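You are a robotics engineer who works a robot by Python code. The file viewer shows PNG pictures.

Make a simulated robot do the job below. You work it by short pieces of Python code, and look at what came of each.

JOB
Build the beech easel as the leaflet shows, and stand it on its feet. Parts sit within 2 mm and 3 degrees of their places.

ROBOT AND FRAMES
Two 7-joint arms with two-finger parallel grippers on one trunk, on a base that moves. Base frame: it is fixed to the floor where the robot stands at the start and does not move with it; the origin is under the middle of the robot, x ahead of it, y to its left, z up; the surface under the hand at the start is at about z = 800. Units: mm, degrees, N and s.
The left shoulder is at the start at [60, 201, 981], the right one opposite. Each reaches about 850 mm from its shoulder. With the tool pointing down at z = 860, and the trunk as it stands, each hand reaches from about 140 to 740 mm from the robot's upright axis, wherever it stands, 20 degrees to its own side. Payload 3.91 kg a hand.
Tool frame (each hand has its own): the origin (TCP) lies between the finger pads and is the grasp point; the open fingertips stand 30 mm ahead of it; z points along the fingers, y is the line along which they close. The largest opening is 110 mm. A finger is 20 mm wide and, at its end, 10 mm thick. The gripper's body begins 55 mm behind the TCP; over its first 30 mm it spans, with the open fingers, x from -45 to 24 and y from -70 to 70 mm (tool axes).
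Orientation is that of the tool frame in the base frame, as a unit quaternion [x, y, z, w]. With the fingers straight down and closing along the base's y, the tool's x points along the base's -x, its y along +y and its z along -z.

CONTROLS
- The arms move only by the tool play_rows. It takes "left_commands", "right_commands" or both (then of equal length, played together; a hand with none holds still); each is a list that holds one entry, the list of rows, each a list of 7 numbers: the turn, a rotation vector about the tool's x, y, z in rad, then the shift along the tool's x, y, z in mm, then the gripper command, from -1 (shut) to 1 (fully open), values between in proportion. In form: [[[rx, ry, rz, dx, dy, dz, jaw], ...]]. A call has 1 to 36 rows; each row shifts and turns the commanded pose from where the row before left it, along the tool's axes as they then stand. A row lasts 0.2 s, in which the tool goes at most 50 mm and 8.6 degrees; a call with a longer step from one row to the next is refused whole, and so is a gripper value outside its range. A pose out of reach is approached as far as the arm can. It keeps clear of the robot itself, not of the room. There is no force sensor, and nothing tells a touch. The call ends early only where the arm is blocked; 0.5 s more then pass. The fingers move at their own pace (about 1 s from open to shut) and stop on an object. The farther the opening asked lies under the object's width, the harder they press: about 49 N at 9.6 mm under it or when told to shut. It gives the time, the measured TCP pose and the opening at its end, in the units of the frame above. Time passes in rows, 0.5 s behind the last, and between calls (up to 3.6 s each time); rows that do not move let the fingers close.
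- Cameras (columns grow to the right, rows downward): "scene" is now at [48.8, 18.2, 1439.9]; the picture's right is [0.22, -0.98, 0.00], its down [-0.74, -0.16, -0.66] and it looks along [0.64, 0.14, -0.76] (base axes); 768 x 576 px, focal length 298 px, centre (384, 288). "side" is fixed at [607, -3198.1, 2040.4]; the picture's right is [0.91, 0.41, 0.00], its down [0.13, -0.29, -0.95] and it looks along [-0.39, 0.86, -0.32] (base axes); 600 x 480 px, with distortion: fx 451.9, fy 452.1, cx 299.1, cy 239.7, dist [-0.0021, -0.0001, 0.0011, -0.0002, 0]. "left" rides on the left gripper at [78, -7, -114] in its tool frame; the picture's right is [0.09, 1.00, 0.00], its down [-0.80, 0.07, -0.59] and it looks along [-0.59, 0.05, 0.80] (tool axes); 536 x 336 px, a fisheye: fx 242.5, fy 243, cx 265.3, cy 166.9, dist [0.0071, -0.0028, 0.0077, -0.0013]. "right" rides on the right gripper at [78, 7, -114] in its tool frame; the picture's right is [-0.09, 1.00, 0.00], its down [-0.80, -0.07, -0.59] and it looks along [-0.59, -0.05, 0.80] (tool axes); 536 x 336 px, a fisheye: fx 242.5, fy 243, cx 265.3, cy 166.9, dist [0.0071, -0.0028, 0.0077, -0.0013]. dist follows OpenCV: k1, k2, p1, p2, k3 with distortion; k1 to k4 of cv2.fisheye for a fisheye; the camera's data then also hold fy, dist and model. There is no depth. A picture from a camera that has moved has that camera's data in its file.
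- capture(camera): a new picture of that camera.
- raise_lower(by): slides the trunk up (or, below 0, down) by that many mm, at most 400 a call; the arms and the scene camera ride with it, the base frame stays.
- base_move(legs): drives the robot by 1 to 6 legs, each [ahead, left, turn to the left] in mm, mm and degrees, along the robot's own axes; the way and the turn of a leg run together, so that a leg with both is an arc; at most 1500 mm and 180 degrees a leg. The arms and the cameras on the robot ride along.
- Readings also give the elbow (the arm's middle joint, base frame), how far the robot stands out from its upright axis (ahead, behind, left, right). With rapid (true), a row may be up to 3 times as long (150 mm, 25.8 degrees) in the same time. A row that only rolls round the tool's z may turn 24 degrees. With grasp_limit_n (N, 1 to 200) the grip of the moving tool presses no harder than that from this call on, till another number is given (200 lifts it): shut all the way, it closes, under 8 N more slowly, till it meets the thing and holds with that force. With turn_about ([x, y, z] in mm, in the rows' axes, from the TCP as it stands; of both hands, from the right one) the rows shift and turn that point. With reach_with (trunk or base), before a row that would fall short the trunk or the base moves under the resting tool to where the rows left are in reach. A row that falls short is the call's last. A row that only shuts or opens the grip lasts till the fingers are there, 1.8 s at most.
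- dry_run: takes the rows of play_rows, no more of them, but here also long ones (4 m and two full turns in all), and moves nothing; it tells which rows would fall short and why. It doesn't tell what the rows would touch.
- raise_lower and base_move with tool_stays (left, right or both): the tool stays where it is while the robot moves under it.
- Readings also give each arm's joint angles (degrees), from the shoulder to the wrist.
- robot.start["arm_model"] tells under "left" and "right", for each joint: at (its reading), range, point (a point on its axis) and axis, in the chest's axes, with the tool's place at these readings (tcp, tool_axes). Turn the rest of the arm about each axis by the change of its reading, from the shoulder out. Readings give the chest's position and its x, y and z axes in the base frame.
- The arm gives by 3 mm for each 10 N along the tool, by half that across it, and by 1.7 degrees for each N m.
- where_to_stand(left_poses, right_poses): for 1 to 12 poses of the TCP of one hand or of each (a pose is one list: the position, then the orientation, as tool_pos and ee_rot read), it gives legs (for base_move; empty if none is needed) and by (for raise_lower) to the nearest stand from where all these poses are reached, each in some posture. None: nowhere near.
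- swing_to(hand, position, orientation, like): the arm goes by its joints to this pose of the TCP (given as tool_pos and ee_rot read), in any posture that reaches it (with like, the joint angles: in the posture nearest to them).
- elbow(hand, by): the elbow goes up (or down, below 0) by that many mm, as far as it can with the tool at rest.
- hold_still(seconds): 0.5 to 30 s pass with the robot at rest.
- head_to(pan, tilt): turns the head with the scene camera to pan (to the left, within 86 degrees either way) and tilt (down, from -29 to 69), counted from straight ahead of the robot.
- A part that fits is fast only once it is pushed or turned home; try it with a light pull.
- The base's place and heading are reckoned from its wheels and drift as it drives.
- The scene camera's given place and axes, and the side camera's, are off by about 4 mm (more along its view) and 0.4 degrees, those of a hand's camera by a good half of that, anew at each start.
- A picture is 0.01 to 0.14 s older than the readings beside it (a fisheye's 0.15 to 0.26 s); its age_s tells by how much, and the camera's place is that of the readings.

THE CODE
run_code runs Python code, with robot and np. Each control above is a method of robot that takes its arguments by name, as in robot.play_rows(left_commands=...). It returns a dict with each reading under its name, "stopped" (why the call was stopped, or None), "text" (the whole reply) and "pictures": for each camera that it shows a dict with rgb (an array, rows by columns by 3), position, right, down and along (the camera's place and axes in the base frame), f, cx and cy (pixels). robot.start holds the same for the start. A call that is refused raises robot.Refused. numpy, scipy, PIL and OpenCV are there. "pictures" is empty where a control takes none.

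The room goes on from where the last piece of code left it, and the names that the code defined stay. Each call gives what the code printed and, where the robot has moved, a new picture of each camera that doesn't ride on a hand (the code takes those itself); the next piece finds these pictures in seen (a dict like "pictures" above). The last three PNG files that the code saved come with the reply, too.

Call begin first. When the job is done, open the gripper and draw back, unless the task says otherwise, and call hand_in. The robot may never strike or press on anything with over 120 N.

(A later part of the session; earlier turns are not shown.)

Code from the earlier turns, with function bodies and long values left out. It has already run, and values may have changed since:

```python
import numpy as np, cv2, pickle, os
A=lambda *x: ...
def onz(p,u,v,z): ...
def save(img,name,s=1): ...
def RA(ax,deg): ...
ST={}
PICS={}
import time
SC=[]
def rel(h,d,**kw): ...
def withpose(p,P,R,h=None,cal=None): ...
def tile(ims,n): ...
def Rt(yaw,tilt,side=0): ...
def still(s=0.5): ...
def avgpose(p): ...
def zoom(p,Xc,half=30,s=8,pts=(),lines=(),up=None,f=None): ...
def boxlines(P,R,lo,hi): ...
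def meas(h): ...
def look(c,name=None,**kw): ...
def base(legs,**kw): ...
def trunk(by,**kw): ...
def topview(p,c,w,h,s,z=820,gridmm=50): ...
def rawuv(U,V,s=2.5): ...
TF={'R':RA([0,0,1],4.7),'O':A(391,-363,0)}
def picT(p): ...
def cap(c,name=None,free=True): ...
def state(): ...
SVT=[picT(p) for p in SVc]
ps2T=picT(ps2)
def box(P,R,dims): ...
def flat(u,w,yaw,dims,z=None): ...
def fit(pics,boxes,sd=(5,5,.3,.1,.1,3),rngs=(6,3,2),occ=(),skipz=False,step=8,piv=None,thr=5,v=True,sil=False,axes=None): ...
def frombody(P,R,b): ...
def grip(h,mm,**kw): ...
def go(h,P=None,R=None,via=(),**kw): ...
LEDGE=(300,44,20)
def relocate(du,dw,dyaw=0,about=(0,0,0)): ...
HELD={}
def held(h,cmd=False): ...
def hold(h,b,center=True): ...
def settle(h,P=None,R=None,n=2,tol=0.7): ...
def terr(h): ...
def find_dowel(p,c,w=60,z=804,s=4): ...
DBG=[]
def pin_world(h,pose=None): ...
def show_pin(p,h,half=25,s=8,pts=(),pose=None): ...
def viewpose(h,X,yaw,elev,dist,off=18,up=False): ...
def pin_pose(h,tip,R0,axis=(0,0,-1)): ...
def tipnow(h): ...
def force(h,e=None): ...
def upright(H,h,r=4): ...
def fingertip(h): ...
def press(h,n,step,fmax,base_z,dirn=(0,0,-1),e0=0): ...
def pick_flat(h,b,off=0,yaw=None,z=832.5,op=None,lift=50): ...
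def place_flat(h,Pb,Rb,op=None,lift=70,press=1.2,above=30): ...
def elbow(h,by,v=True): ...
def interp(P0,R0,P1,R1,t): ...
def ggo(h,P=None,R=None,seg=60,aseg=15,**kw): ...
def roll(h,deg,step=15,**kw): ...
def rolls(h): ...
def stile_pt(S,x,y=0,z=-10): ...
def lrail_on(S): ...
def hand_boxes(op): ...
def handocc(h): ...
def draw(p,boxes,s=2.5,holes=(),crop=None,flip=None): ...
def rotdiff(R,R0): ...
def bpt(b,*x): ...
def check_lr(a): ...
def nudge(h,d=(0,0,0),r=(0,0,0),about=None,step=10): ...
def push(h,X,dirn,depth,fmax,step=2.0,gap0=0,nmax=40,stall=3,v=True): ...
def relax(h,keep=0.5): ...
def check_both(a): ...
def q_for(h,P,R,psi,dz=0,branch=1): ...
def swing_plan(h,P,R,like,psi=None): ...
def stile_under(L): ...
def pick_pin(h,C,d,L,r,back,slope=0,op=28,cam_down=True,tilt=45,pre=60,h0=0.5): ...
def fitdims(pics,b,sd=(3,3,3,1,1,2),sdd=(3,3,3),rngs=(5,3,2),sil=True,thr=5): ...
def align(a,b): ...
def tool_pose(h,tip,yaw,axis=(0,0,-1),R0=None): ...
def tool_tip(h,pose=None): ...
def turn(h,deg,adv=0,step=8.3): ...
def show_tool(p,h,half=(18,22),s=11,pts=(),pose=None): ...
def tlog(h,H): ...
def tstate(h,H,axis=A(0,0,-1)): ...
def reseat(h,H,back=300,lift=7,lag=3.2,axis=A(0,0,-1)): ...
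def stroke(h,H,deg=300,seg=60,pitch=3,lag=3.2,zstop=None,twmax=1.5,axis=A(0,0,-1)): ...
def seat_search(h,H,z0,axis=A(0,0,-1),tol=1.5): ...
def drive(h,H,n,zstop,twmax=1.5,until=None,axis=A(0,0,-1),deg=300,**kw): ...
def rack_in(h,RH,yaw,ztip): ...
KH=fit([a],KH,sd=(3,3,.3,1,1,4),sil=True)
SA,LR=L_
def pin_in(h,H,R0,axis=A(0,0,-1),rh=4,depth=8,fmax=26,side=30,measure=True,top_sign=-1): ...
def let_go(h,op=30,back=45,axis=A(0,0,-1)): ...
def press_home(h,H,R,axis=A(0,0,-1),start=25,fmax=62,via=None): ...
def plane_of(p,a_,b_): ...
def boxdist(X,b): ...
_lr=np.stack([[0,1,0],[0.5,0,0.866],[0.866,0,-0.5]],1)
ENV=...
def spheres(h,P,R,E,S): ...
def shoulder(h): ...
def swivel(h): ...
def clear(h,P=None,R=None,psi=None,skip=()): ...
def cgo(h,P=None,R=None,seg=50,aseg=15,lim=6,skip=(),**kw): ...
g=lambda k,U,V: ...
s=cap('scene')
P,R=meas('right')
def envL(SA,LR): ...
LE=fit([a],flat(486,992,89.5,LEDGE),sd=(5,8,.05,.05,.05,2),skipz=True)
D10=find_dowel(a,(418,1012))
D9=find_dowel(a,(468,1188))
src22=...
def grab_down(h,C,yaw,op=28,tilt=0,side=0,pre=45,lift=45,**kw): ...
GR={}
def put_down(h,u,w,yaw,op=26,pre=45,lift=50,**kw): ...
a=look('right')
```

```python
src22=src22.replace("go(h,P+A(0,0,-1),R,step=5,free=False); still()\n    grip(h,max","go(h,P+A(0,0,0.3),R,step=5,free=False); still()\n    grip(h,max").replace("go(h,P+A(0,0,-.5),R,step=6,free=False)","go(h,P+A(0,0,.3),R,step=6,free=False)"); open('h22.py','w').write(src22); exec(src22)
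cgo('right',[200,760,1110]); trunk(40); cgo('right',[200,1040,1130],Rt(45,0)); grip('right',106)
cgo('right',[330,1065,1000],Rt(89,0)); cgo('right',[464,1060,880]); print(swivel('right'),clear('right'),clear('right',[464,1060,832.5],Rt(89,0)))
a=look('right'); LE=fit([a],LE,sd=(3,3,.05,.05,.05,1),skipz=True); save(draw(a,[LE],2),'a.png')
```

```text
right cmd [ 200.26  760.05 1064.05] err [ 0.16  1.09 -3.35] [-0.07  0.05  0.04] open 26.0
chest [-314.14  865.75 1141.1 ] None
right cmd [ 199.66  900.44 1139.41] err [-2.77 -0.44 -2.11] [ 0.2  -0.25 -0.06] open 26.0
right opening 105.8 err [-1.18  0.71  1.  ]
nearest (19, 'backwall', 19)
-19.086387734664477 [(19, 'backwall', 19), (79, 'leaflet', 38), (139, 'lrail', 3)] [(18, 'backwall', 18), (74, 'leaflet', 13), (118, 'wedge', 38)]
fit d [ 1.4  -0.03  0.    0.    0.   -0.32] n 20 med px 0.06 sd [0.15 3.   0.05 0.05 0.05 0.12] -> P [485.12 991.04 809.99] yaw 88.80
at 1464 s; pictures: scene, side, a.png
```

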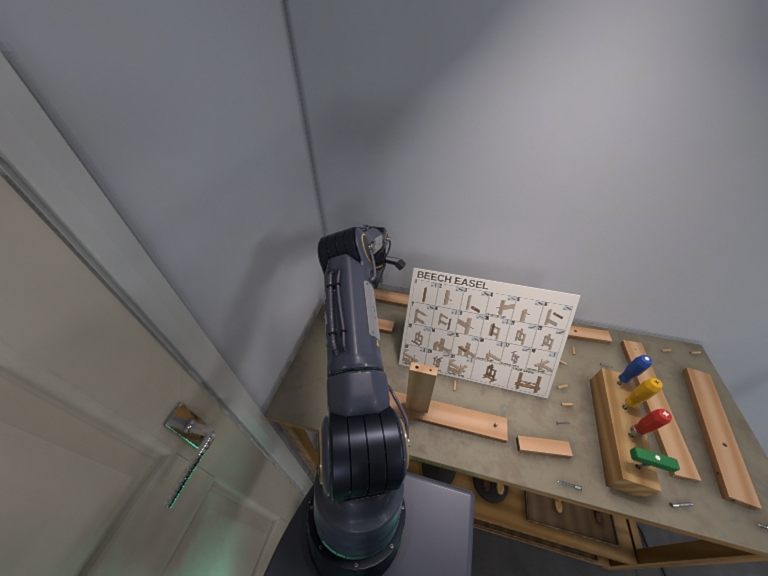

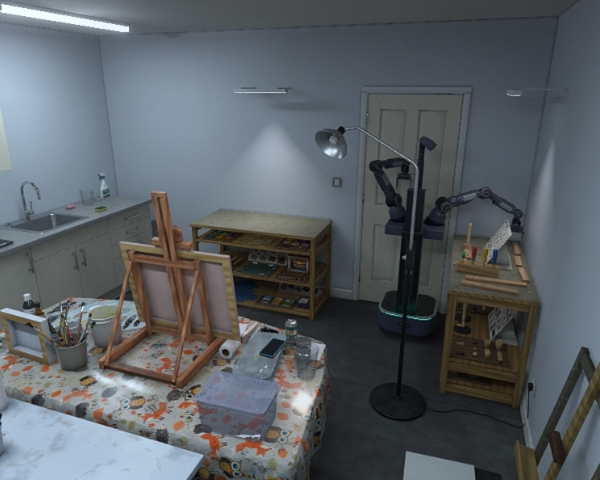

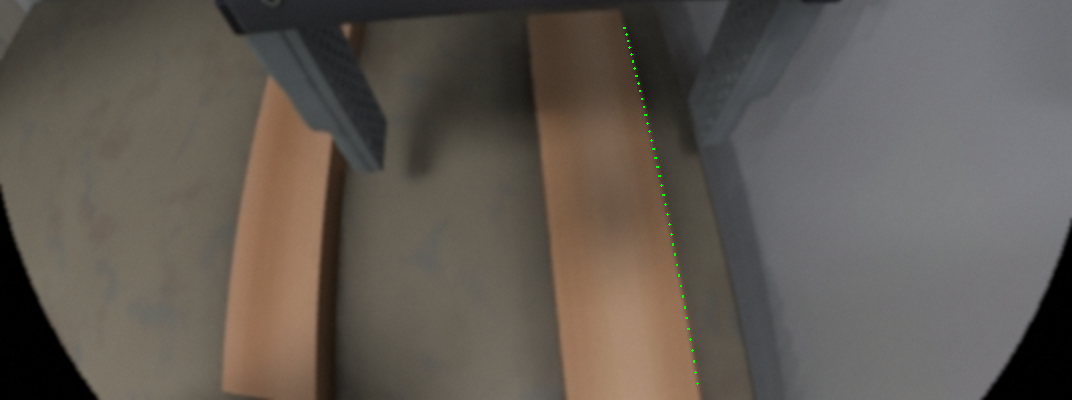

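```python
R=Rt(89,0); cgo('right',[468,1045,870],R); settle('right',n=1); cgo('right',[468,1045,833],R,step=12); print(terr('right'))
for o in(85,70,55,0): grip('right',o)
hold('right',LE); cgo('right',[470,1045,870],step=15); a=look('right'); bb=fit([a],frombody(a['P'],a['R'],HELD['right']),sd=(1,4,1,1,1,1)); save(draw(a,[bb],2),'a.png')
cgo('right',[468,1075,1000]); cgo('right',[455,1075,1125]); state()
```

```text
nearest (13, 'backwall', 18)
nearest (15, 'backwall', 18)
(array([-1.37, -1.51,  0.62]), array([0.13, 0.05, 0.01]))
right opening 84.9 err [-1.46 -0.41  1.  ]
right opening 69.8 err [-1.35 -0.32  0.9 ]
right opening 55.1 err [-1.11 -1.04  0.8 ]
right opening 44.7 err [-1.26 -0.43  0.8 ]
in hand [52.64 -0.   23.88] y was -18.47
nearest (11, 'backwall', 19)
fit d [ 0.83 -0.14  1.47  0.36 -0.05  0.67] n 21 med px 0.09 sd [0.13 4.   0.39 0.59 0.99 0.13] -> P [470.26 991.55 848.45] yaw 89.82
nearest (11, 'backwall', 19)
nearest (16, 'backwall', 19)
left [-458.98 1094.49 1242.  ] z [-0.  0. -1.] x [-0.02 -1.   -0.  ] op 99.7 q [-31.5 -14.3   8.9 115.2 -13.1  91.9  41.2] el [-669.21  866.05 1436.6 ]
right [ 455.03 1074.23 1124.1 ] z [-0. -0. -1.] x [-0.02 -1.    0.  ] op 44.7 q [ 57.5  37.3 -34.3  37.9  17.3  89.  -80. ] el [ 143.11 1024.52 1338.2 ]
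robot [-312.84  865.75   88.5 ] chest z 1142.8 t 1481.4
at 1481 s; pictures: scene, side, a.png
```

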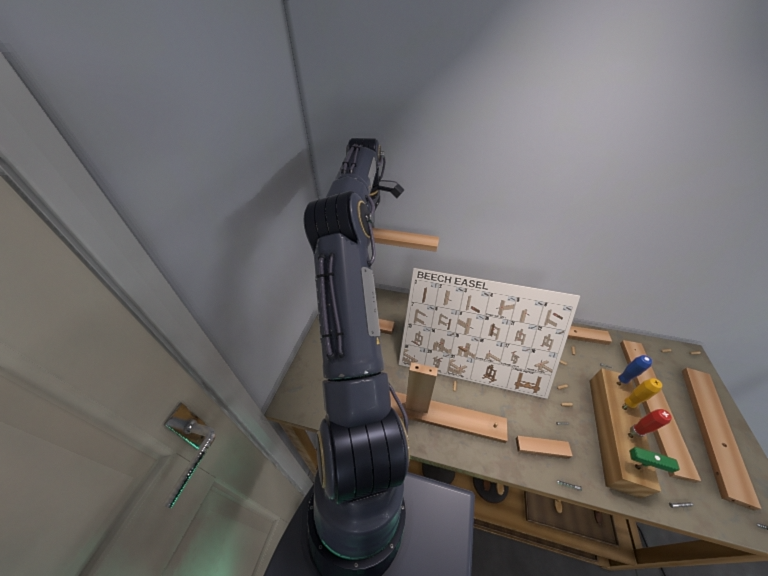

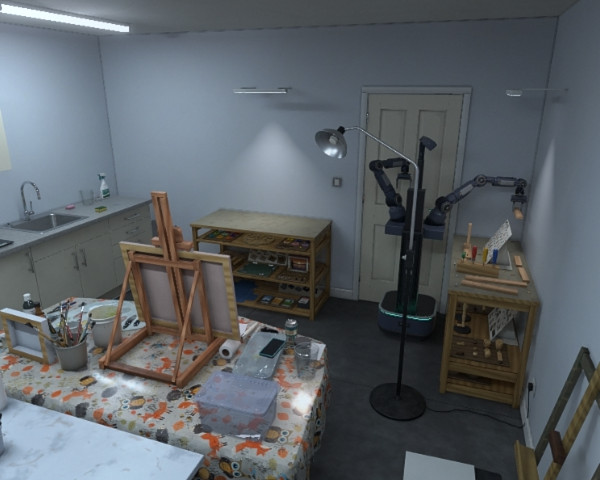

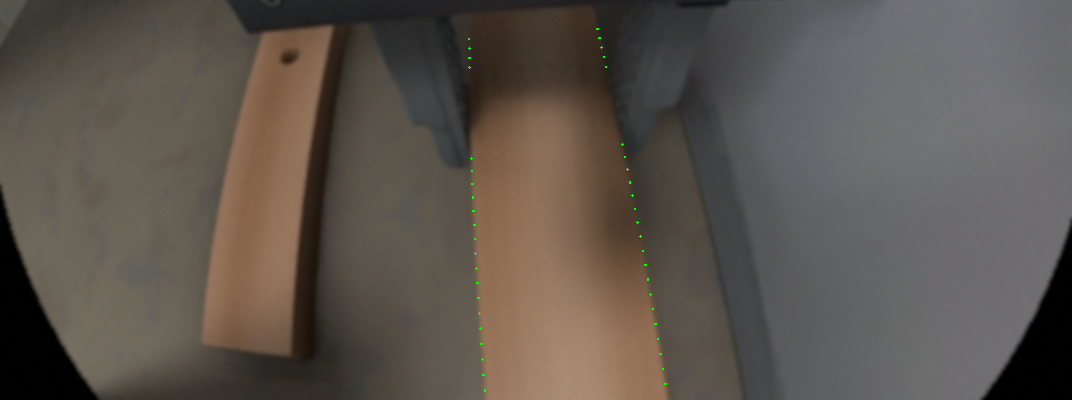

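```python
LEDGE=(300,45,20); HELD['right'][2]=-A(LEDGE)/2; HELD['right'][3]=A(LEDGE)/2; HELD['right'][0][2]=23
cgo('right',[260,1060,1125]); cgo('right',[240,1100,1100],Rt(0,0)); cgo('right',[223,1160,900])
LE=place_flat('right',[170,1160,810],RA([0,0,1],0),op=62); state()
grip('right',80); cgo('right',[400,1150,920],Rt(15,0)); cgo('right',[471,1165,885],Rt(15,0)); a=look('right'); D9=find_dowel(a,D9[0]); print(clear('right'),clear('right',[476,1165,831],Rt(17,0)))
```

```text
placed [ 170.81 1161.05  811.76] [0.87 0.72 2.83]
right opening 61.6 err [ 0.27 -0.17  1.74]
right cmd [ 222.7  1160.    901.66] err [1.31 1.55 2.94] [-0.33  0.09 -0.34] open 61.6
left [-459.47 1094.63 1241.8 ] z [-0.  0. -1.] x [-0.02 -1.   -0.  ] op 99.7 q [-31.5 -14.2   9.  115.2 -13.1  91.9  41.3] el [-669.21  866.05 1436.6 ]
right [ 224.01 1161.55  904.6 ] z [-0.   -0.01 -1.  ] x [-1.    0.01  0.  ] op 61.6 q [ 30.4  33.8 -29.3 101.1   6.9  32.7  30.5] el [  77.28 1076.89 1372.9 ]
robot [-312.84  865.75   88.5 ] chest z 1142.4 t 1501.4
right opening 79.9 err [1.39 1.34 2.94]
nearest (15, 'leftwall', 35)
dowel [ 472.21 1189.43  804.  ] yaw 17.3 L 30.1 W 8.8
[(17, 'leftwall', 34), (23, 'backwall', 18), (127, 'lrail', 3)] [(16, 'leftwall', 34), (17, 'backwall', 18), (103, 'lrail', 3)]
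at 1508 s; pictures: scene, side
```

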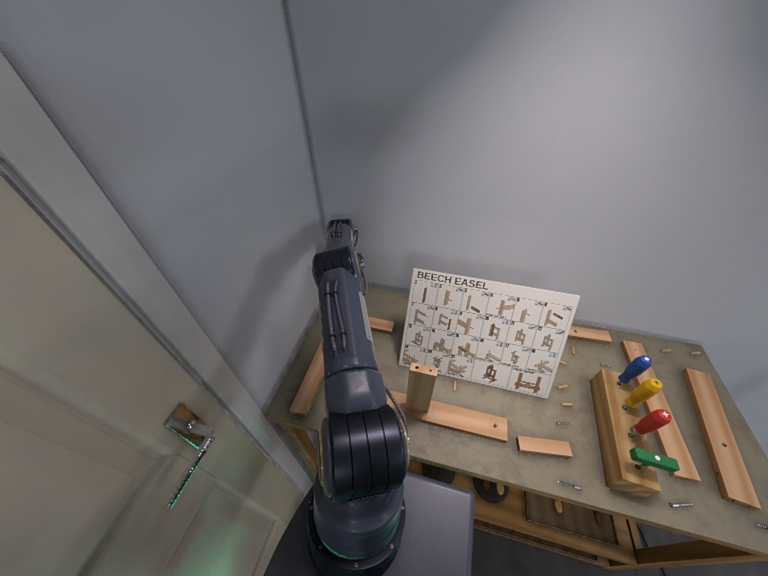

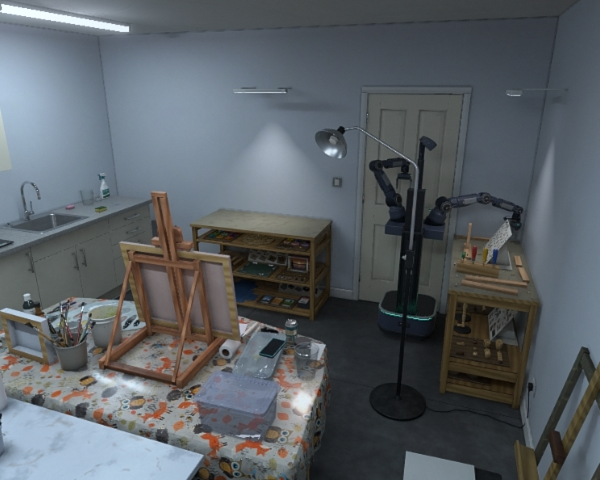

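```python
C,d,L=D9; n=A(-d[1],d[0],0); K=C-n*22-d*4; R=Rt(17.3,0); grip('right',68)
cgo('right',[K[0],K[1],845],R,step=15); settle('right',n=1); go('right',[K[0],K[1],831],R,step=6,free=False); still(); print(terr('right'))
for o in(50,38,26,14,0): grip('right',o)
rel('right',(-10,-10,45),step=15,free=False); print(ST['right_opening'])
cgo('right',[350,1100,960],Rt(0,0)); cgo('right',[200,1020,1110]); cgo('right',[200,720,1110]); GR['right']=(0,0)
put_down('right',200,720,0); a=look('right'); find_dowel(a,(202,720),w=50); cgo('right',[190,720,1110]); state()
```

```text
right opening 67.8 err [ 0.89 -0.45 -0.7 ]
nearest (15, 'leftwall', 35)
(array([1.78, 1.03, 0.16]), array([-0.07, -0.18,  0.11]))
right opening 49.8 err [1.03 0.3  0.3 ]
right opening 37.6 err [ 1.57 -0.45 -0.5 ]
right opening 25.8 err [ 1.87 -0.37 -0.1 ]
right opening 14.0 err [ 1.29 -0.12  0.7 ]
right opening 6.0 err [ 1.74 -0.76 -0.3 ]
6.0
right opening 11.1 err [-0.97 -1.39 -0.8 ]
right opening 26.0 err [-1.15 -1.18  0.7 ]
dowel [202.16 719.55 804.  ] yaw 0.7 L 29.1 W 9.0
left [-459.19 1093.2  1239.9 ] z [-0.  0. -1.] x [-0.02 -1.   -0.  ] op 99.7 q [-31.5 -14.2   9.  115.1 -13.1  92.1  41.3] el [-668.5   864.89 1434.  ]
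right [ 190.59  720.91 1110.6 ] z [-0.  0. -1.] x [-1. -0.  0.] op 26.0 q [ 27.9 -30.2 -74.5 103.8 -26.3  66.   -9.8] el [ -91.7  769.2 1442.7]
robot [-312.84  865.75   88.5 ] chest z 1141.3 t 1551.0
at 1551 s; pictures: scene, side
```

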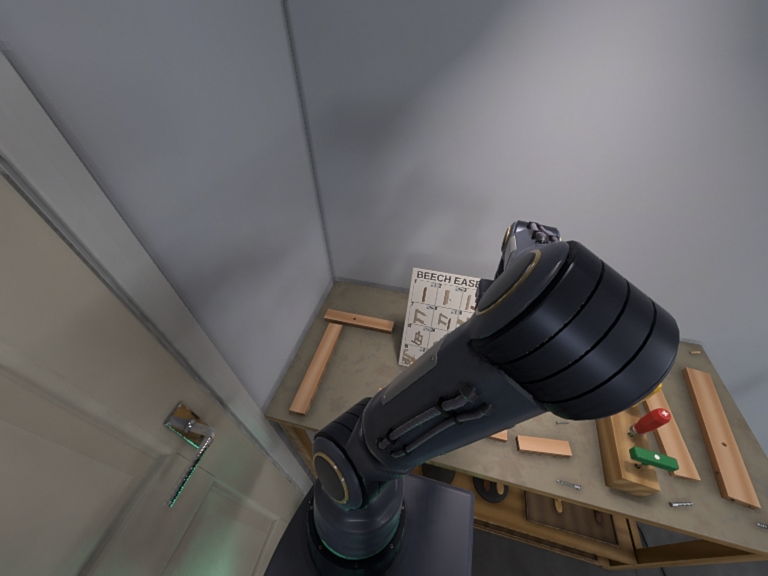

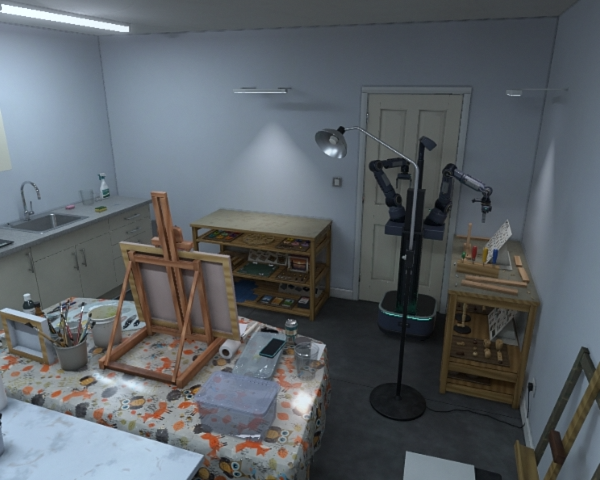

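```python
cgo('right',[150,900,1130]); base([[-510,-8,1.3]]); state()
cgo('right',[180,440,1100],Rt(0,0)); a=look('right')
KH2=fit([a],KH,sd=(20,20,.3,.3,.3,1),sil=True,rngs=(14,7,3))
cgo('right',[330,440,1100],Rt(0,0)); b=look('right'); cgo('right',[460,440,1060],Rt(0,5)); c=look('right'); state()
save(np.hstack([topview(b,(330,430),300,300,2.6,z=804,gridmm=20),topview(c,(430,480),360,260,2.6,z=810,gridmm=20)[:780]]) if False else tile([topview(b,(330,430),300,300,2.6,z=804,gridmm=20),topview(c,(450,480),360,260,2.6,z=820,gridmm=20)],2),'a.png'); save(draw(a,[KH2],2),'b.png')
```

```text
base [-319.12  348.72   90.1 ] None [287.0, 287.0, 431.0, 514.0]
left [-462.41  571.91 1240.5 ] z [-0.  0. -1.] x [ 0. -1. -0.] op 99.7 q [-31.5 -14.2   9.  115.1 -13.1  92.1  41.3] el [-664.12  337.25 1432.  ]
right [ 150.7   391.97 1130.1 ] z [-0.  0. -1.] x [-1.   -0.02  0.  ] op 26.0 q [ 44.2 -28.7 -31.1 119.8 -21.4  66.8  19.4] el [-115.74  287.65 1457.9 ]
robot [-319.12  348.72   90.1 ] chest z 1141.0 t 1558.0
fit d [ 0.05  0.54 -0.    0.    0.    0.  ] n 1 med px 0.00 sd [19.92  1.8   0.3   0.3   0.3   1.  ] -> P [ 77.98 363.86 924.02] yaw 85.09
left [-461.71  571.96 1240.7 ] z [-0.  0. -1.] x [ 0. -1. -0.] op 99.7 q [-31.5 -14.2   9.  115.1 -13.1  92.1  41.2] el [-667.42  334.91 1435.8 ]
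right [ 459.35  439.64 1060.5 ] z [ 0.08 -0.   -1.  ] x [-1.    0.   -0.08] op 26.0 q [ 65.1  33.5 -40.1  58.4  24.7  69.8  -9. ] el [ 143.81  486.35 1350.3 ]
robot [-319.12  348.72   90.1 ] chest z 1141.5 t 1568.0
at 1568 s; pictures: scene, side, a.png, b.png
```

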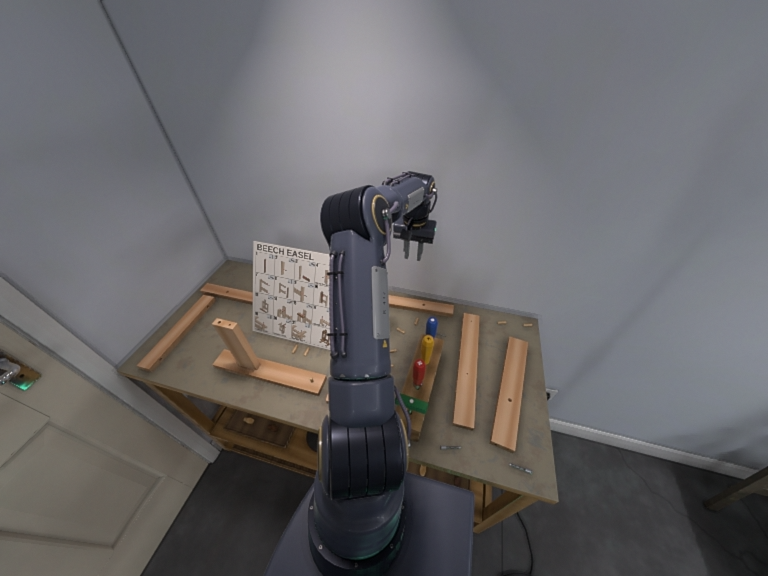

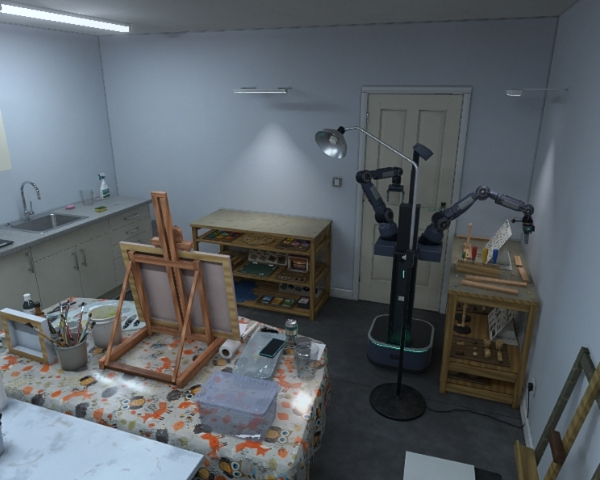

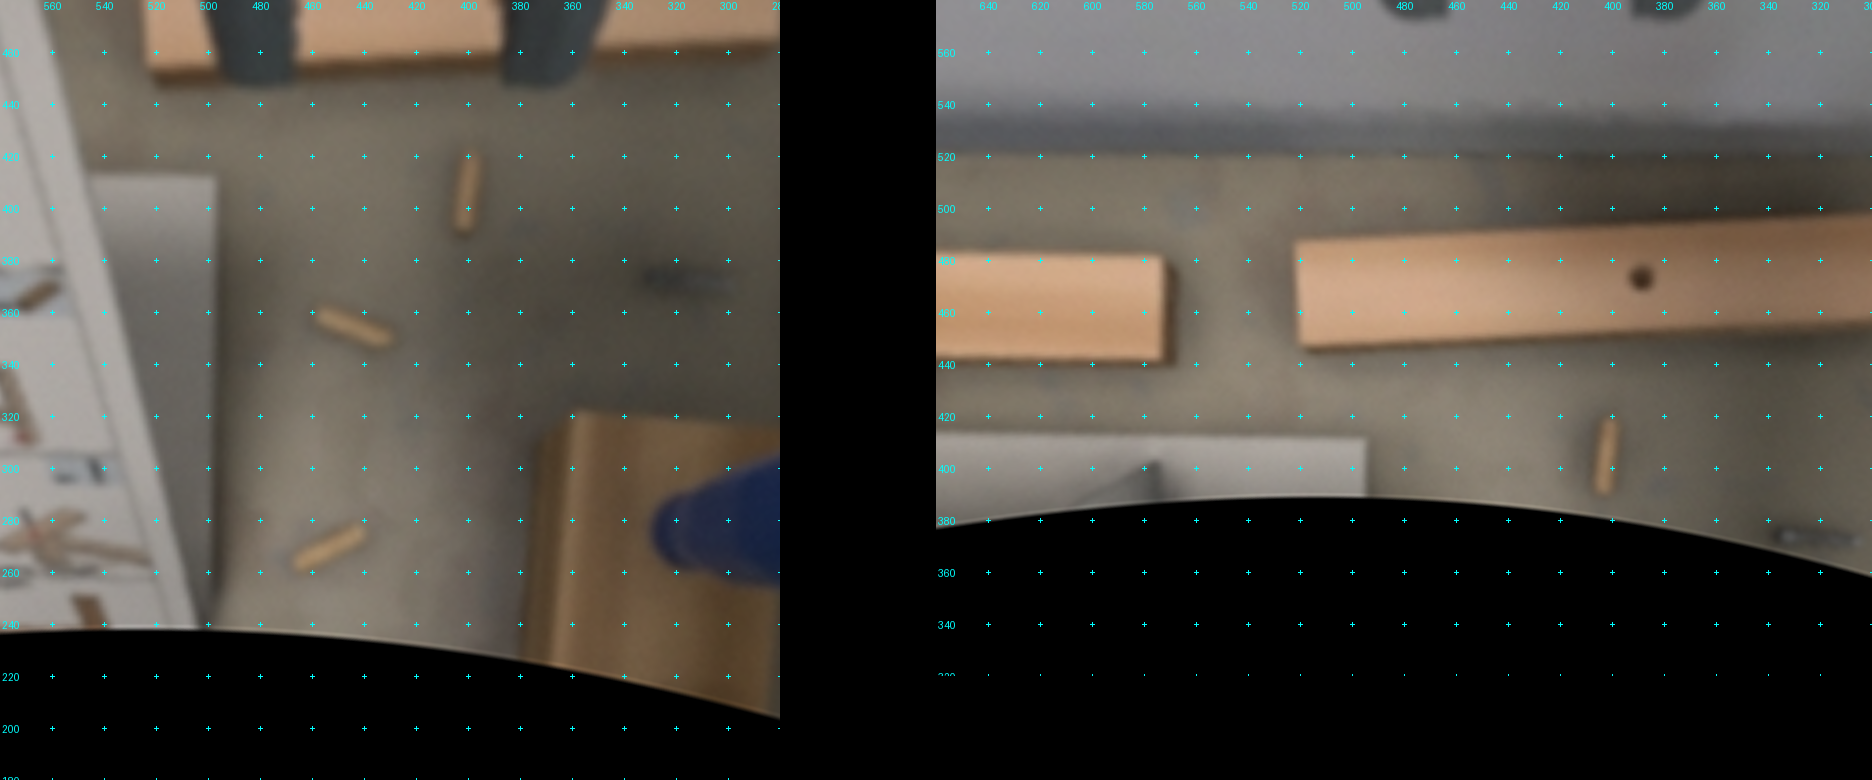

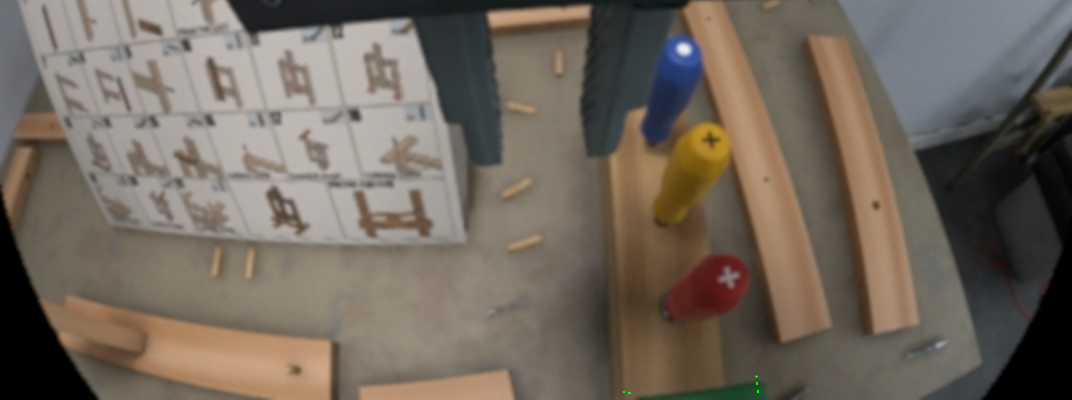

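```python
# reference leaflet face from drift-free pictures
refs=[picT(withpose(dict(PICS[k],hand='left',op=110),*avgpose(dict(PICS[k],hand='left')))) for k in('lf0','lf1','lf2')] if False else None
TF0={'R':RA([0,0,1],4.7),'O':A(391,-363,0)}
def picT0(p):
    global TF
    keep=TF; TF=TF0; q=picT(p); TF=keep; return q
refs=[]
for p in SC[3:70:6]:
    p=dict(p,hand='left',op=110); refs.append(picT0(withpose(p,*avgpose(p))))
_l=np.stack([[0,-1,0],[0.5,0,0.866],[-0.866,0,0.5]],1)
LF=fitdims(refs,box(A(229,719,802)+_l[:,1]*150,_l,(428,300,0.5)),sd=(4,4,4,1,1,1),sdd=(5,5,.1),rngs=(10,5,3),sil=False)
print(bpt(LF,-LF[3][0],-LF[3][1],0),bpt(LF,LF[3][0],-LF[3][1],0),bpt(LF,LF[3][0],LF[3][1],0))
def localize(pics,rngs=(14,8,4,2),apply=True):
    b=fit(pics,LF,sd=(20,20,.05,.02,.02,2),rngs=rngs,step=6,thr=8); d=b[0]-LF[0]; dy=rotdiff(b[1],LF[1])[2]
    if apply: relocate(d[0],d[1],dy,about=LF[0]*A(1,1,0))
    return b
bb=localize([a,b],apply=False); save(draw(a,[bb],2),'a.png')
```

```text
fitdims [-1.43 -4.3   3.92  0.03  0.03  0.11 -8.    0.15  0.  ] dims [420.   300.15   0.5 ] P [302.57 714.7  935.82] yaw -89.9 med 0.27
[227.07 924.62 806.  ] [227.85 504.62 805.8 ] [ 378.08  504.78 1065.64]
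fit d [-3.14 -5.49  0.04 -0.05  0.04 -0.73] n 348 med px 0.12 sd [0.07 0.07 0.05 0.02 0.02 0.03] -> P [299.43 709.21 935.86] yaw -90.62
at 1568 s; pictures: a.png
```

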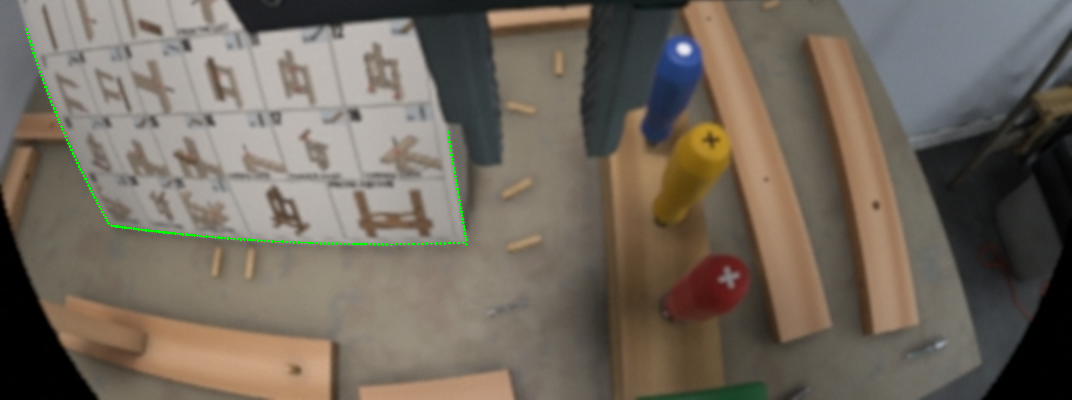

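```python
localize([a,b])
ENV['leaflet']=[A(227.5,714.6,805.8),_lr,A(-210,-7,0),A(210,300,5)]; ENV['wedge']=[A(0,0,0),np.eye(3),A(300,580,800),A(420,850,900)]
grip('right',60)
cgo('right',[400,430,1040],Rt(0,0)); b=look('right'); cgo('right',[250,445,1060],Rt(0,0)); a=look('right')
DW={3:find_dowel(a,(220,455)),4:find_dowel(a,(273,458)),5:find_dowel(b,(358,450)),6:find_dowel(b,(410,407))}
save(np.hstack([topview(a,(170,473),60,60,8,z=803,gridmm=10),topview(b,(378,322),60,60,8,z=803,gridmm=10)]),'a.png')
ST['right_opening']=28
for k,(C,d,L) in DW.items():
    ya=np.degrees(np.arctan2(d[1],d[0]))
    for yaw in(ya,ya-180,ya+180,ya+90,ya-90):
        if not -100<yaw<135: continue
        best=[]
        for tl in(-15,0,15):
            R=Rt(yaw,tl); best.append((tl,clear('right',A(C[0],C[1],801)-R[:,2]*30,R,0)[0][:2]))
        print(k,'yaw %.0f'%yaw,'across' if round((yaw-ya)/90)%2==0 else 'ends',best)
still()
```

```text
fit d [-3.14 -5.49  0.04 -0.05  0.04 -0.73] n 348 med px 0.12 sd [0.07 0.07 0.05 0.02 0.02 0.03] -> P [299.43 709.21 935.86] yaw -90.62
right opening 60.0 err [-0.34 -0.19  0.4 ]
nearest (24, 'leaflet', 44)
dowel [224.11 454.79 804.  ] yaw -74.7 L 29.5 W 9.0
dowel [276.16 458.15 804.  ] yaw -60.6 L 28.2 W 8.9
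dowel [362.42 450.43 804.  ] yaw 71.0 L 29.2 W 8.7
dowel [414.68 407.26 804.  ] yaw -4.4 L 29.3 W 9.1
3 yaw -75 across [(-15, (-7, 'tools')), (0, (13, 'leaflet')), (15, (-5, 'leaflet'))]
3 yaw 105 across [(-15, (-4, 'leaflet')), (0, (-15, 'tools')), (15, (-27, 'tools'))]
3 yaw 15 ends [(-15, (-5, 'leaflet')), (0, (17, 'tools')), (15, (2, 'key'))]
4 yaw -61 across [(-15, (-3, 'tools')), (0, (0, 'leaflet')), (15, (-19, 'leaflet'))]
4 yaw 119 across [(-15, (-18, 'leaflet')), (0, (-17, 'leaflet')), (15, (6, 'tools'))]
4 yaw 29 ends [(-15, (-22, 'leaflet')), (0, (-11, 'leaflet')), (15, (2, 'tools'))]
5 yaw 71 across [(-15, (-37, 'leaflet')), (0, (-1, 'leaflet')), (15, (2, 'tools'))]
5 yaw -19 ends [(-15, (15, 'leaflet')), (0, (4, 'leaflet')), (15, (-6, 'leaflet'))]
6 yaw -4 across [(-15, (28, 'backwall')), (0, (37, 'tools')), (15, (28, 'tools'))]
6 yaw 86 ends [(-15, (-8, 'leaflet')), (0, (37, 'rack')), (15, (25, 'rack'))]
6 yaw -94 ends [(-15, (21, 'rack')), (0, (29, 'rack')), (15, (-8, 'leaflet'))]
at 1576 s; pictures: scene, side, a.png
```

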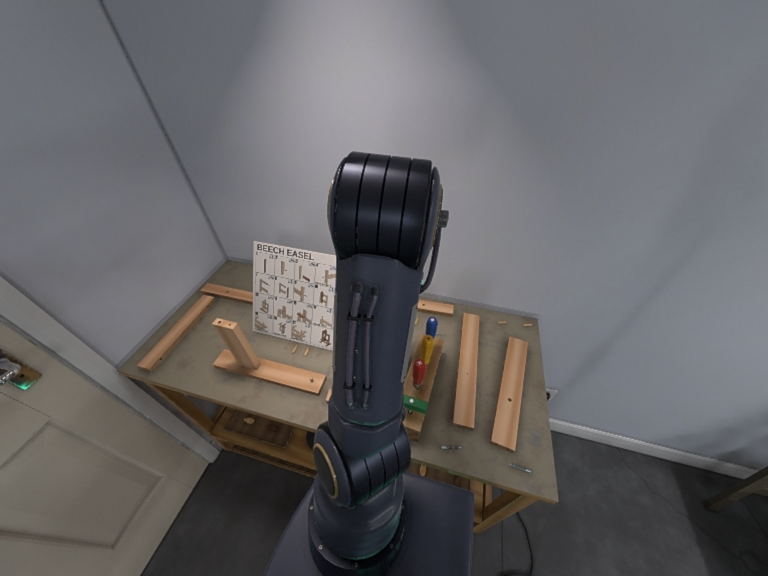

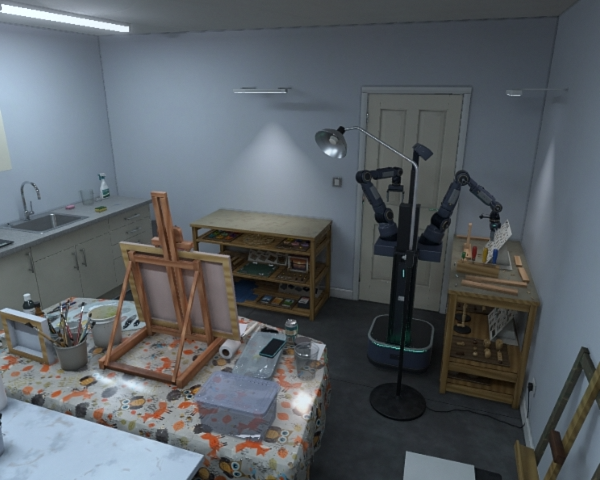

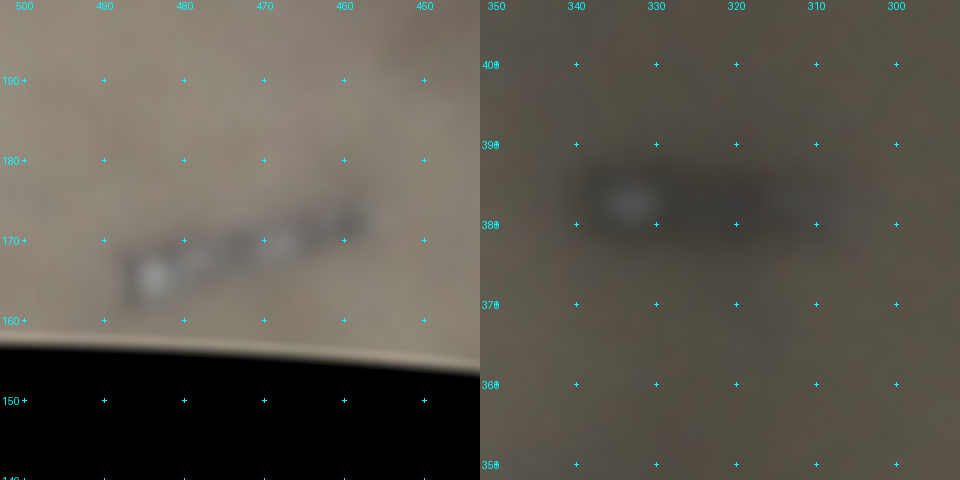

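```python
def hand_clear(h,P,R,names=('leaflet','tools','rack','key','backwall','wedge')):
    W=P+R@A(0,0,-205); Sp=spheres(h,P,R,W+A(-200,0,200),W+A(-400,0,200))[15:]
    return min(float((boxdist(Sp[:,:3],ENV[n])-Sp[:,3]).min()) for n in names)
def best_grip(h,C,d,yaws=(-100,135)):
    ya=np.degrees(np.arctan2(d[1],d[0])); out=[]
    for y0 in(ya-180,ya,ya+180):
        for dy in(-15,0,15):
            yaw=y0+dy
            if not yaws[0]<yaw<yaws[1]: continue
            for tl in(-10,0,10):
                R=Rt(yaw,tl); Ry=Rt(yaw,0)
                for ox in(-10,0,10):
                    for oy in(-18,0,18):
                        P=A(C[0],C[1],801)+Ry@A(ox,oy,0)-R[:,2]*30
                        c=hand_clear(h,P,R)
                        if c<10: continue
                        for sl in((0,0),(-.5,0),(.3,0)):
                            cc=min([c]+[hand_clear(h,P+A(sl[0]*z,sl[1]*z,z),R) for z in(50,100,150,200,250)])
                            out.append((round(min(cc,22)-abs(dy)*.15-abs(tl)*.1-abs(ox)*.15-abs(oy)*.15-abs(sl[0]),1),round(cc),round(yaw),dy,tl,ox,oy,sl))
    return sorted(out,reverse=True)[:3]
t=time.time()
for k in(3,4,5): print(k,best_grip('right',*DW[k][:2]))
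print('s2',best_grip('right',A(383,324,802),A(0,-1,0))); print(time.time()-t)
```

```text
3 [(19.8, 25, -90, -15, 0, 0, 0, (0, 0)), (19.4, 25, -90, -15, 0, 0, 0, (0.3, 0)), (19.2, 25, -90, -15, 0, 0, 0, (-0.5, 0))]
4 [(15.1, 19, -76, -15, 0, -10, 0, (-0.5, 0)), (14.7, 18, -76, -15, 0, -10, 0, (0, 0)), (14.3, 18, -76, -15, 0, -10, 0, (0.3, 0))]
5 [(18.8, 23, 86, 15, 10, 0, 0, (0, 0)), (18.4, 23, 86, 15, 10, 0, 0, (0.3, 0)), (17.2, 31, 86, 15, 10, 10, 0, (0, 0))]
s2 [(19.3, 23, -90, 0, 0, 0, 18, (0, 0)), (19.2, 22, 90, 0, 0, 0, -18, (0, 0)), (18.3, 23, 90, 0, 10, 0, -18, (0, 0))]
1.2904269695281982
at 1576 s; pictures: none, as the robot has not moved
```

```python
import os, glob, inspect
print(os.getcwd())
order=['h1.py','h2.py','h3.py','h4.py','h5.py','h6.py','h8.py','h9.py','h16.py','h17.py','h18.py']
for f in order: print(f,len(open(f).read()))
open('all_a.txt','w').write(''.join('#### %s\n'%f+open(f).read() for f in order[:4]))
open('all_b.txt','w').write(''.join('#### %s\n'%f+open(f).read() for f in ['h5.py','h8.py','h9.py']))
open('all_c.txt','w').write(''.join('#### %s\n'%f+open(f).read() for f in ['h16.py','h17.py','h18.py'])+open('h6.py').read()[:1500])
```

```text
/workdir/runs/start0
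h1.py 2520
h2.py 2184
h3.py 1247
h4.py 776
h5.py 2670
h6.py 4759
h8.py 2823
h9.py 1936
h16.py 1212
h17.py 543
h18.py 1057
at 1576 s; pictures: none, as the robot has not moved
```

View /workdir/runs/start0/all_a.txt

```text
     1	#### h1.py
     2	
     3	import numpy as np, cv2, pickle, os
     4	from PIL import Image, ImageDraw
     5	from scipy.spatial.transform import Rotation as Rot
     6	np.set_printoptions(precision=2, suppress=True, linewidth=160)
     7	A=lambda *x: np.array(x[0] if len(x)==1 else x,dtype=float)
     8	def unit(v):
     9	    v=np.array(v,float); return v/np.linalg.norm(v)
    10	def ray(p,u,v):
    11	    x=(u-p['cx'])/p['f']; y=(v-p['cy'])/p.get('fy',p['f'])
    12	    if p.get('model')=='fisheye':
    13	        td=np.hypot(x,y); k=p['dist']; t=td
    14	        for _ in range(10):
    15	            t=td/(1+k[0]*t**2+k[1]*t**4+k[2]*t**6+k[3]*t**8)
    16	        s=np.sin(t)/td if td>1e-9 else 1
    17	        d=A(x*s,y*s,np.cos(t))
    18	    else: d=unit([x,y,1])
    19	    return unit(d[0]*A(p['right'])+d[1]*A(p['down'])+d[2]*A(p['along']))
    20	def proj(p,P):
    21	    P=np.asarray(P,float); D=P-A(p['position'])
    22	    x=D@A(p['right']); y=D@A(p['down']); z=D@A(p['along'])
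    23	    if p.get('model')=='fisheye':
    24	        r=np.hypot(x,y)+1e-12; t=np.arctan2(r,z); k=p['dist']
    25	        td=t*(1+k[0]*t**2+k[1]*t**4+k[2]*t**6+k[3]*t**8)
    26	        return np.stack([p['cx']+p['f']*td*x/r,p['cy']+p['fy']*td*y/r],-1)
    27	    return np.stack([p['cx']+p['f']*x/z,p['cy']+p.get('fy',p['f'])*y/z],-1)
    28	def onz(p,u,v,z):
    29	    d=ray(p,u,v); o=A(p['position']); return o+d*(z-o[2])/d[2]
    30	def onplane(p,u,v,P0,n):
    31	    d=ray(p,u,v); o=A(p['position']); return o+d*((A(P0)-o)@n)/(d@n)
    32	def tri(obs):
    33	    M=np.zeros((3,3)); b=np.zeros(3)
    34	    for p,u,v in obs:
    35	        d=ray(p,u,v); Q=np.eye(3)-np.outer(d,d); M+=Q; b+=Q@A(p['position'])
    36	    X=np.linalg.solve(M,b)
    37	    return X,[np.round(proj(p,X)-A(u,v),1) for p,u,v in obs]
    38	def ortho(p,O,ex,ey,w,h,s,interp=cv2.INTER_CUBIC):
    39	    """plane picture: centre O, ex to the right, ey down; w,h in mm; s px per mm"""
    40	    W=int(w*s); H=int(h*s)
    41	    a=(np.arange(W)-W/2)/s; b=(np.arange(H)-H/2)/s
    42	    P=A(O)[None,None]+a[None,:,None]*A(ex)+b[:,None,None]*A(ey)
    43	    uv=proj(p,P).astype(np.float32)
    44	    return cv2.remap(np.ascontiguousarray(p['rgb']),uv[...,0],uv[...,1],interp)
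    45	def save(img,name,s=1):
    46	    im=Image.fromarray(np.ascontiguousarray(img))
    47	    if s!=1: im=im.resize((int(im.width*s),int(im.height*s)),Image.LANCZOS)
    48	    im.save(name)
    49	def Rzy(z,y):
    50	    z=unit(z); y=A(y); y=unit(y-(y@z)*z); return np.stack([np.cross(y,z),y,z],1)
    51	def Rzx(z,x):
    52	    z=unit(z); x=A(x); x=unit(x-(x@z)*z); return np.stack([x,np.cross(z,x),z],1)
    53	def RA(ax,deg): return Rot.from_rotvec(unit(ax)*np.radians(deg)).as_matrix()
    54	def Rdown(yaw=0): return RA([0,0,1],yaw)@np.diag([-1.,1,-1])
    55	def quat(R): return [float(x) for x in Rot.from_matrix(R).as_quat()]
    56	#### h2.py
    57	
    58	ST={}
    59	JAW={'left':1.0,'right':1.0}
    60	def upd(r):
    61	    for k,v in r.items():
    62	        if k not in('pictures',): ST[k]=v
    63	    return r
    64	def pos(h): return A(ST[h+'_tool_pos'])
    65	def rot(h): return Rot.from_quat(ST[h+'_ee_rot']).as_matrix()
    66	def jw(mm): return float(np.clip(mm/55.-1,-1,1))
    67	def path_rows(P0,R0,wps,jaw,step,astep,n=None):
    68	    rows=[]; P,R=P0,R0
    69	    for (P1,R1) in wps:
    70	        P1=A(P1); rv=Rot.from_matrix(R.T@R1).as_rotvec()
    71	        k=n or max(1,int(np.ceil(max(np.linalg.norm(P1-P)/step,np.degrees(np.linalg.norm(rv))/astep)-1e-9)))
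    72	        dR=Rot.from_rotvec(rv/k).as_matrix(); dP=(P1-P)/k
    73	        for i in range(k):
    74	            rows.append([float(x) for x in (*(rv/k),*(R.T@dP),jaw)]); R=R@dR
    75	        P=P1
    76	    return rows
    77	def play(h,rows,**kw):
    78	    r=None
    79	    for i in range(0,len(rows),36):
    80	        r=upd(robot.play_rows(**{h+'_commands':[rows[i:i+36]]},**kw))
    81	        if r['stopped']: print('STOPPED',r['stopped']); break
    82	    return r
    83	def err(h,P,R):
    84	    return pos(h)-A(P), np.degrees(Rot.from_matrix(rot(h)@R.T).as_rotvec())
    85	def move(h,P=None,R=None,step=35,astep=7,via=(),v=True,**kw):
    86	    P=pos(h) if P is None else A(P); R=rot(h) if R is None else R
    87	    rows=path_rows(pos(h),rot(h),list(via)+[(P,R)],JAW[h],step,astep)
    88	    r=play(h,rows,**kw)
    89	    if v:
    90	        e=err(h,P,R); print(h,'at',pos(h),'err',e[0],e[1],'open',ST[h+'_opening'],'t',ST['time_s'])
    91	    return r
    92	def dry(h,P,R,via=()):
    93	    rows=path_rows(pos(h),rot(h),list(via)+[(P,R)],JAW[h],100,15)
    94	    r=robot.dry_run(**{h+'_commands':[rows]}); print(r['text']); return r
    95	def grip(h,mm,n=1,**kw):
    96	    JAW[h]=jw(mm); r=play(h,[[0,0,0,0,0,0,JAW[h]]]*n,**kw); print(h,'opening',ST[h+'_opening']); return r
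    97	PICS={}
    98	def cap(c,name=None):
    99	    p=robot.capture(camera=c)['pictures'][c]
   100	    if c in('left','right'): p['tp']=pos(c); p['tR']=rot(c)
   101	    if name: PICS[name]=p
   102	    return p
   103	def joints(h): return A(ST[h+'_joint angles'])
   104	def swing(h,P,R,like=None):
   105	    kw={} if like is None else dict(like=[float(x) for x in like])
   106	    r=upd(robot.swing_to(hand=h,position=[float(x) for x in P],orientation=quat(R),**kw))
   107	    e=err(h,P,R); print(h,'swung',pos(h),'err',e[0],e[1],'joints',joints(h),r['stopped']); return r
   108	#### h3.py
   109	
   110	CMD={}
   111	HIST={'left':[],'right':[]}
   112	def sync(h):
   113	    CMD[h]=[pos(h),rot(h)]; HIST[h]=[]
   114	def cp(h): return CMD[h][0].copy()
   115	def cR(h): return CMD[h][1].copy()
   116	def _apply(h,rows):
   117	    P,R=CMD[h]
   118	    for r in rows:
   119	        P=P+R@A(r[3:6]); R=R@Rot.from_rotvec(r[:3]).as_matrix()
   120	    CMD[h]=[P,R]
   121	def play(h,rows,**kw):
   122	    r=None
   123	    for i in range(0,len(rows),36):
   124	        r=upd(robot.play_rows(**{h+'_commands':[rows[i:i+36]]},**kw))
   125	        _apply(h,rows[i:i+36])
   126	        if r['stopped']:
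   127	            print('STOPPED',r['stopped']); sync(h); break
   128	        HIST[h].append(np.r_[err(h,*CMD[h])])
   129	    return r
   130	def move(h,P=None,R=None,step=35,astep=7,via=(),v=True,**kw):
   131	    P=cp(h) if P is None else A(P); R=cR(h) if R is None else R
   132	    rows=path_rows(cp(h),cR(h),list(via)+[(P,R)],JAW[h],step,astep)
   133	    r=play(h,rows,**kw)
   134	    if v:
   135	        e=err(h,P,R); print(h,'cmd',P,'err',e[0],e[1],'open',ST[h+'_opening'])
   136	    return r
   137	def rel(h,d,**kw): return move(h,cp(h)+A(d),**kw)
   138	def cap(c,name=None):
   139	    p=robot.capture(camera=c)['pictures'][c]
   140	    if c in('left','right'):
   141	        p['tp']=pos(c); p['tR']=rot(c); p['cp']=cp(c); p['cR']=cR(c); p['hand']=c; p['j']=joints(c); p['chest']=A(ST['chest position'])
   142	    if name: PICS[name]=p
   143	    return p
   144	#### h4.py
   145	
   146	def camR(p): return np.stack([p['right'],p['down'],p['along']],1)
   147	def _orth(M):
   148	    u,s,vt=np.linalg.svd(M); return u@vt
   149	def tcp_of(p,h):
   150	    c,Rc=CIT[h]; R=_orth(camR(p))@Rc.T
   151	    return A(p['position'])-R@c,R
   152	def true(h):
   153	    return tcp_of(robot.capture(camera=h)['pictures'][h],h)
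   154	def play(h,rows,**kw):
   155	    r=None
   156	    for i in range(0,len(rows),36):
   157	        r=upd(robot.play_rows(**{h+'_commands':[rows[i:i+36]]},**kw))
   158	        _apply(h,rows[i:i+36])
   159	        odd=[l for l in r['text'].split('\n') if 'out of reach' in l or 'short' in l or 'blocked' in l]
   160	        if r['stopped'] or odd:
   161	            print('STOPPED',r['stopped'],odd); r['stopped']=r['stopped'] or 'short'; sync(h); break
   162	    return r
   163	def sync(h):
   164	    CMD[h]=list(true(h)) if h in CIT else [pos(h),rot(h)]
   165	
```

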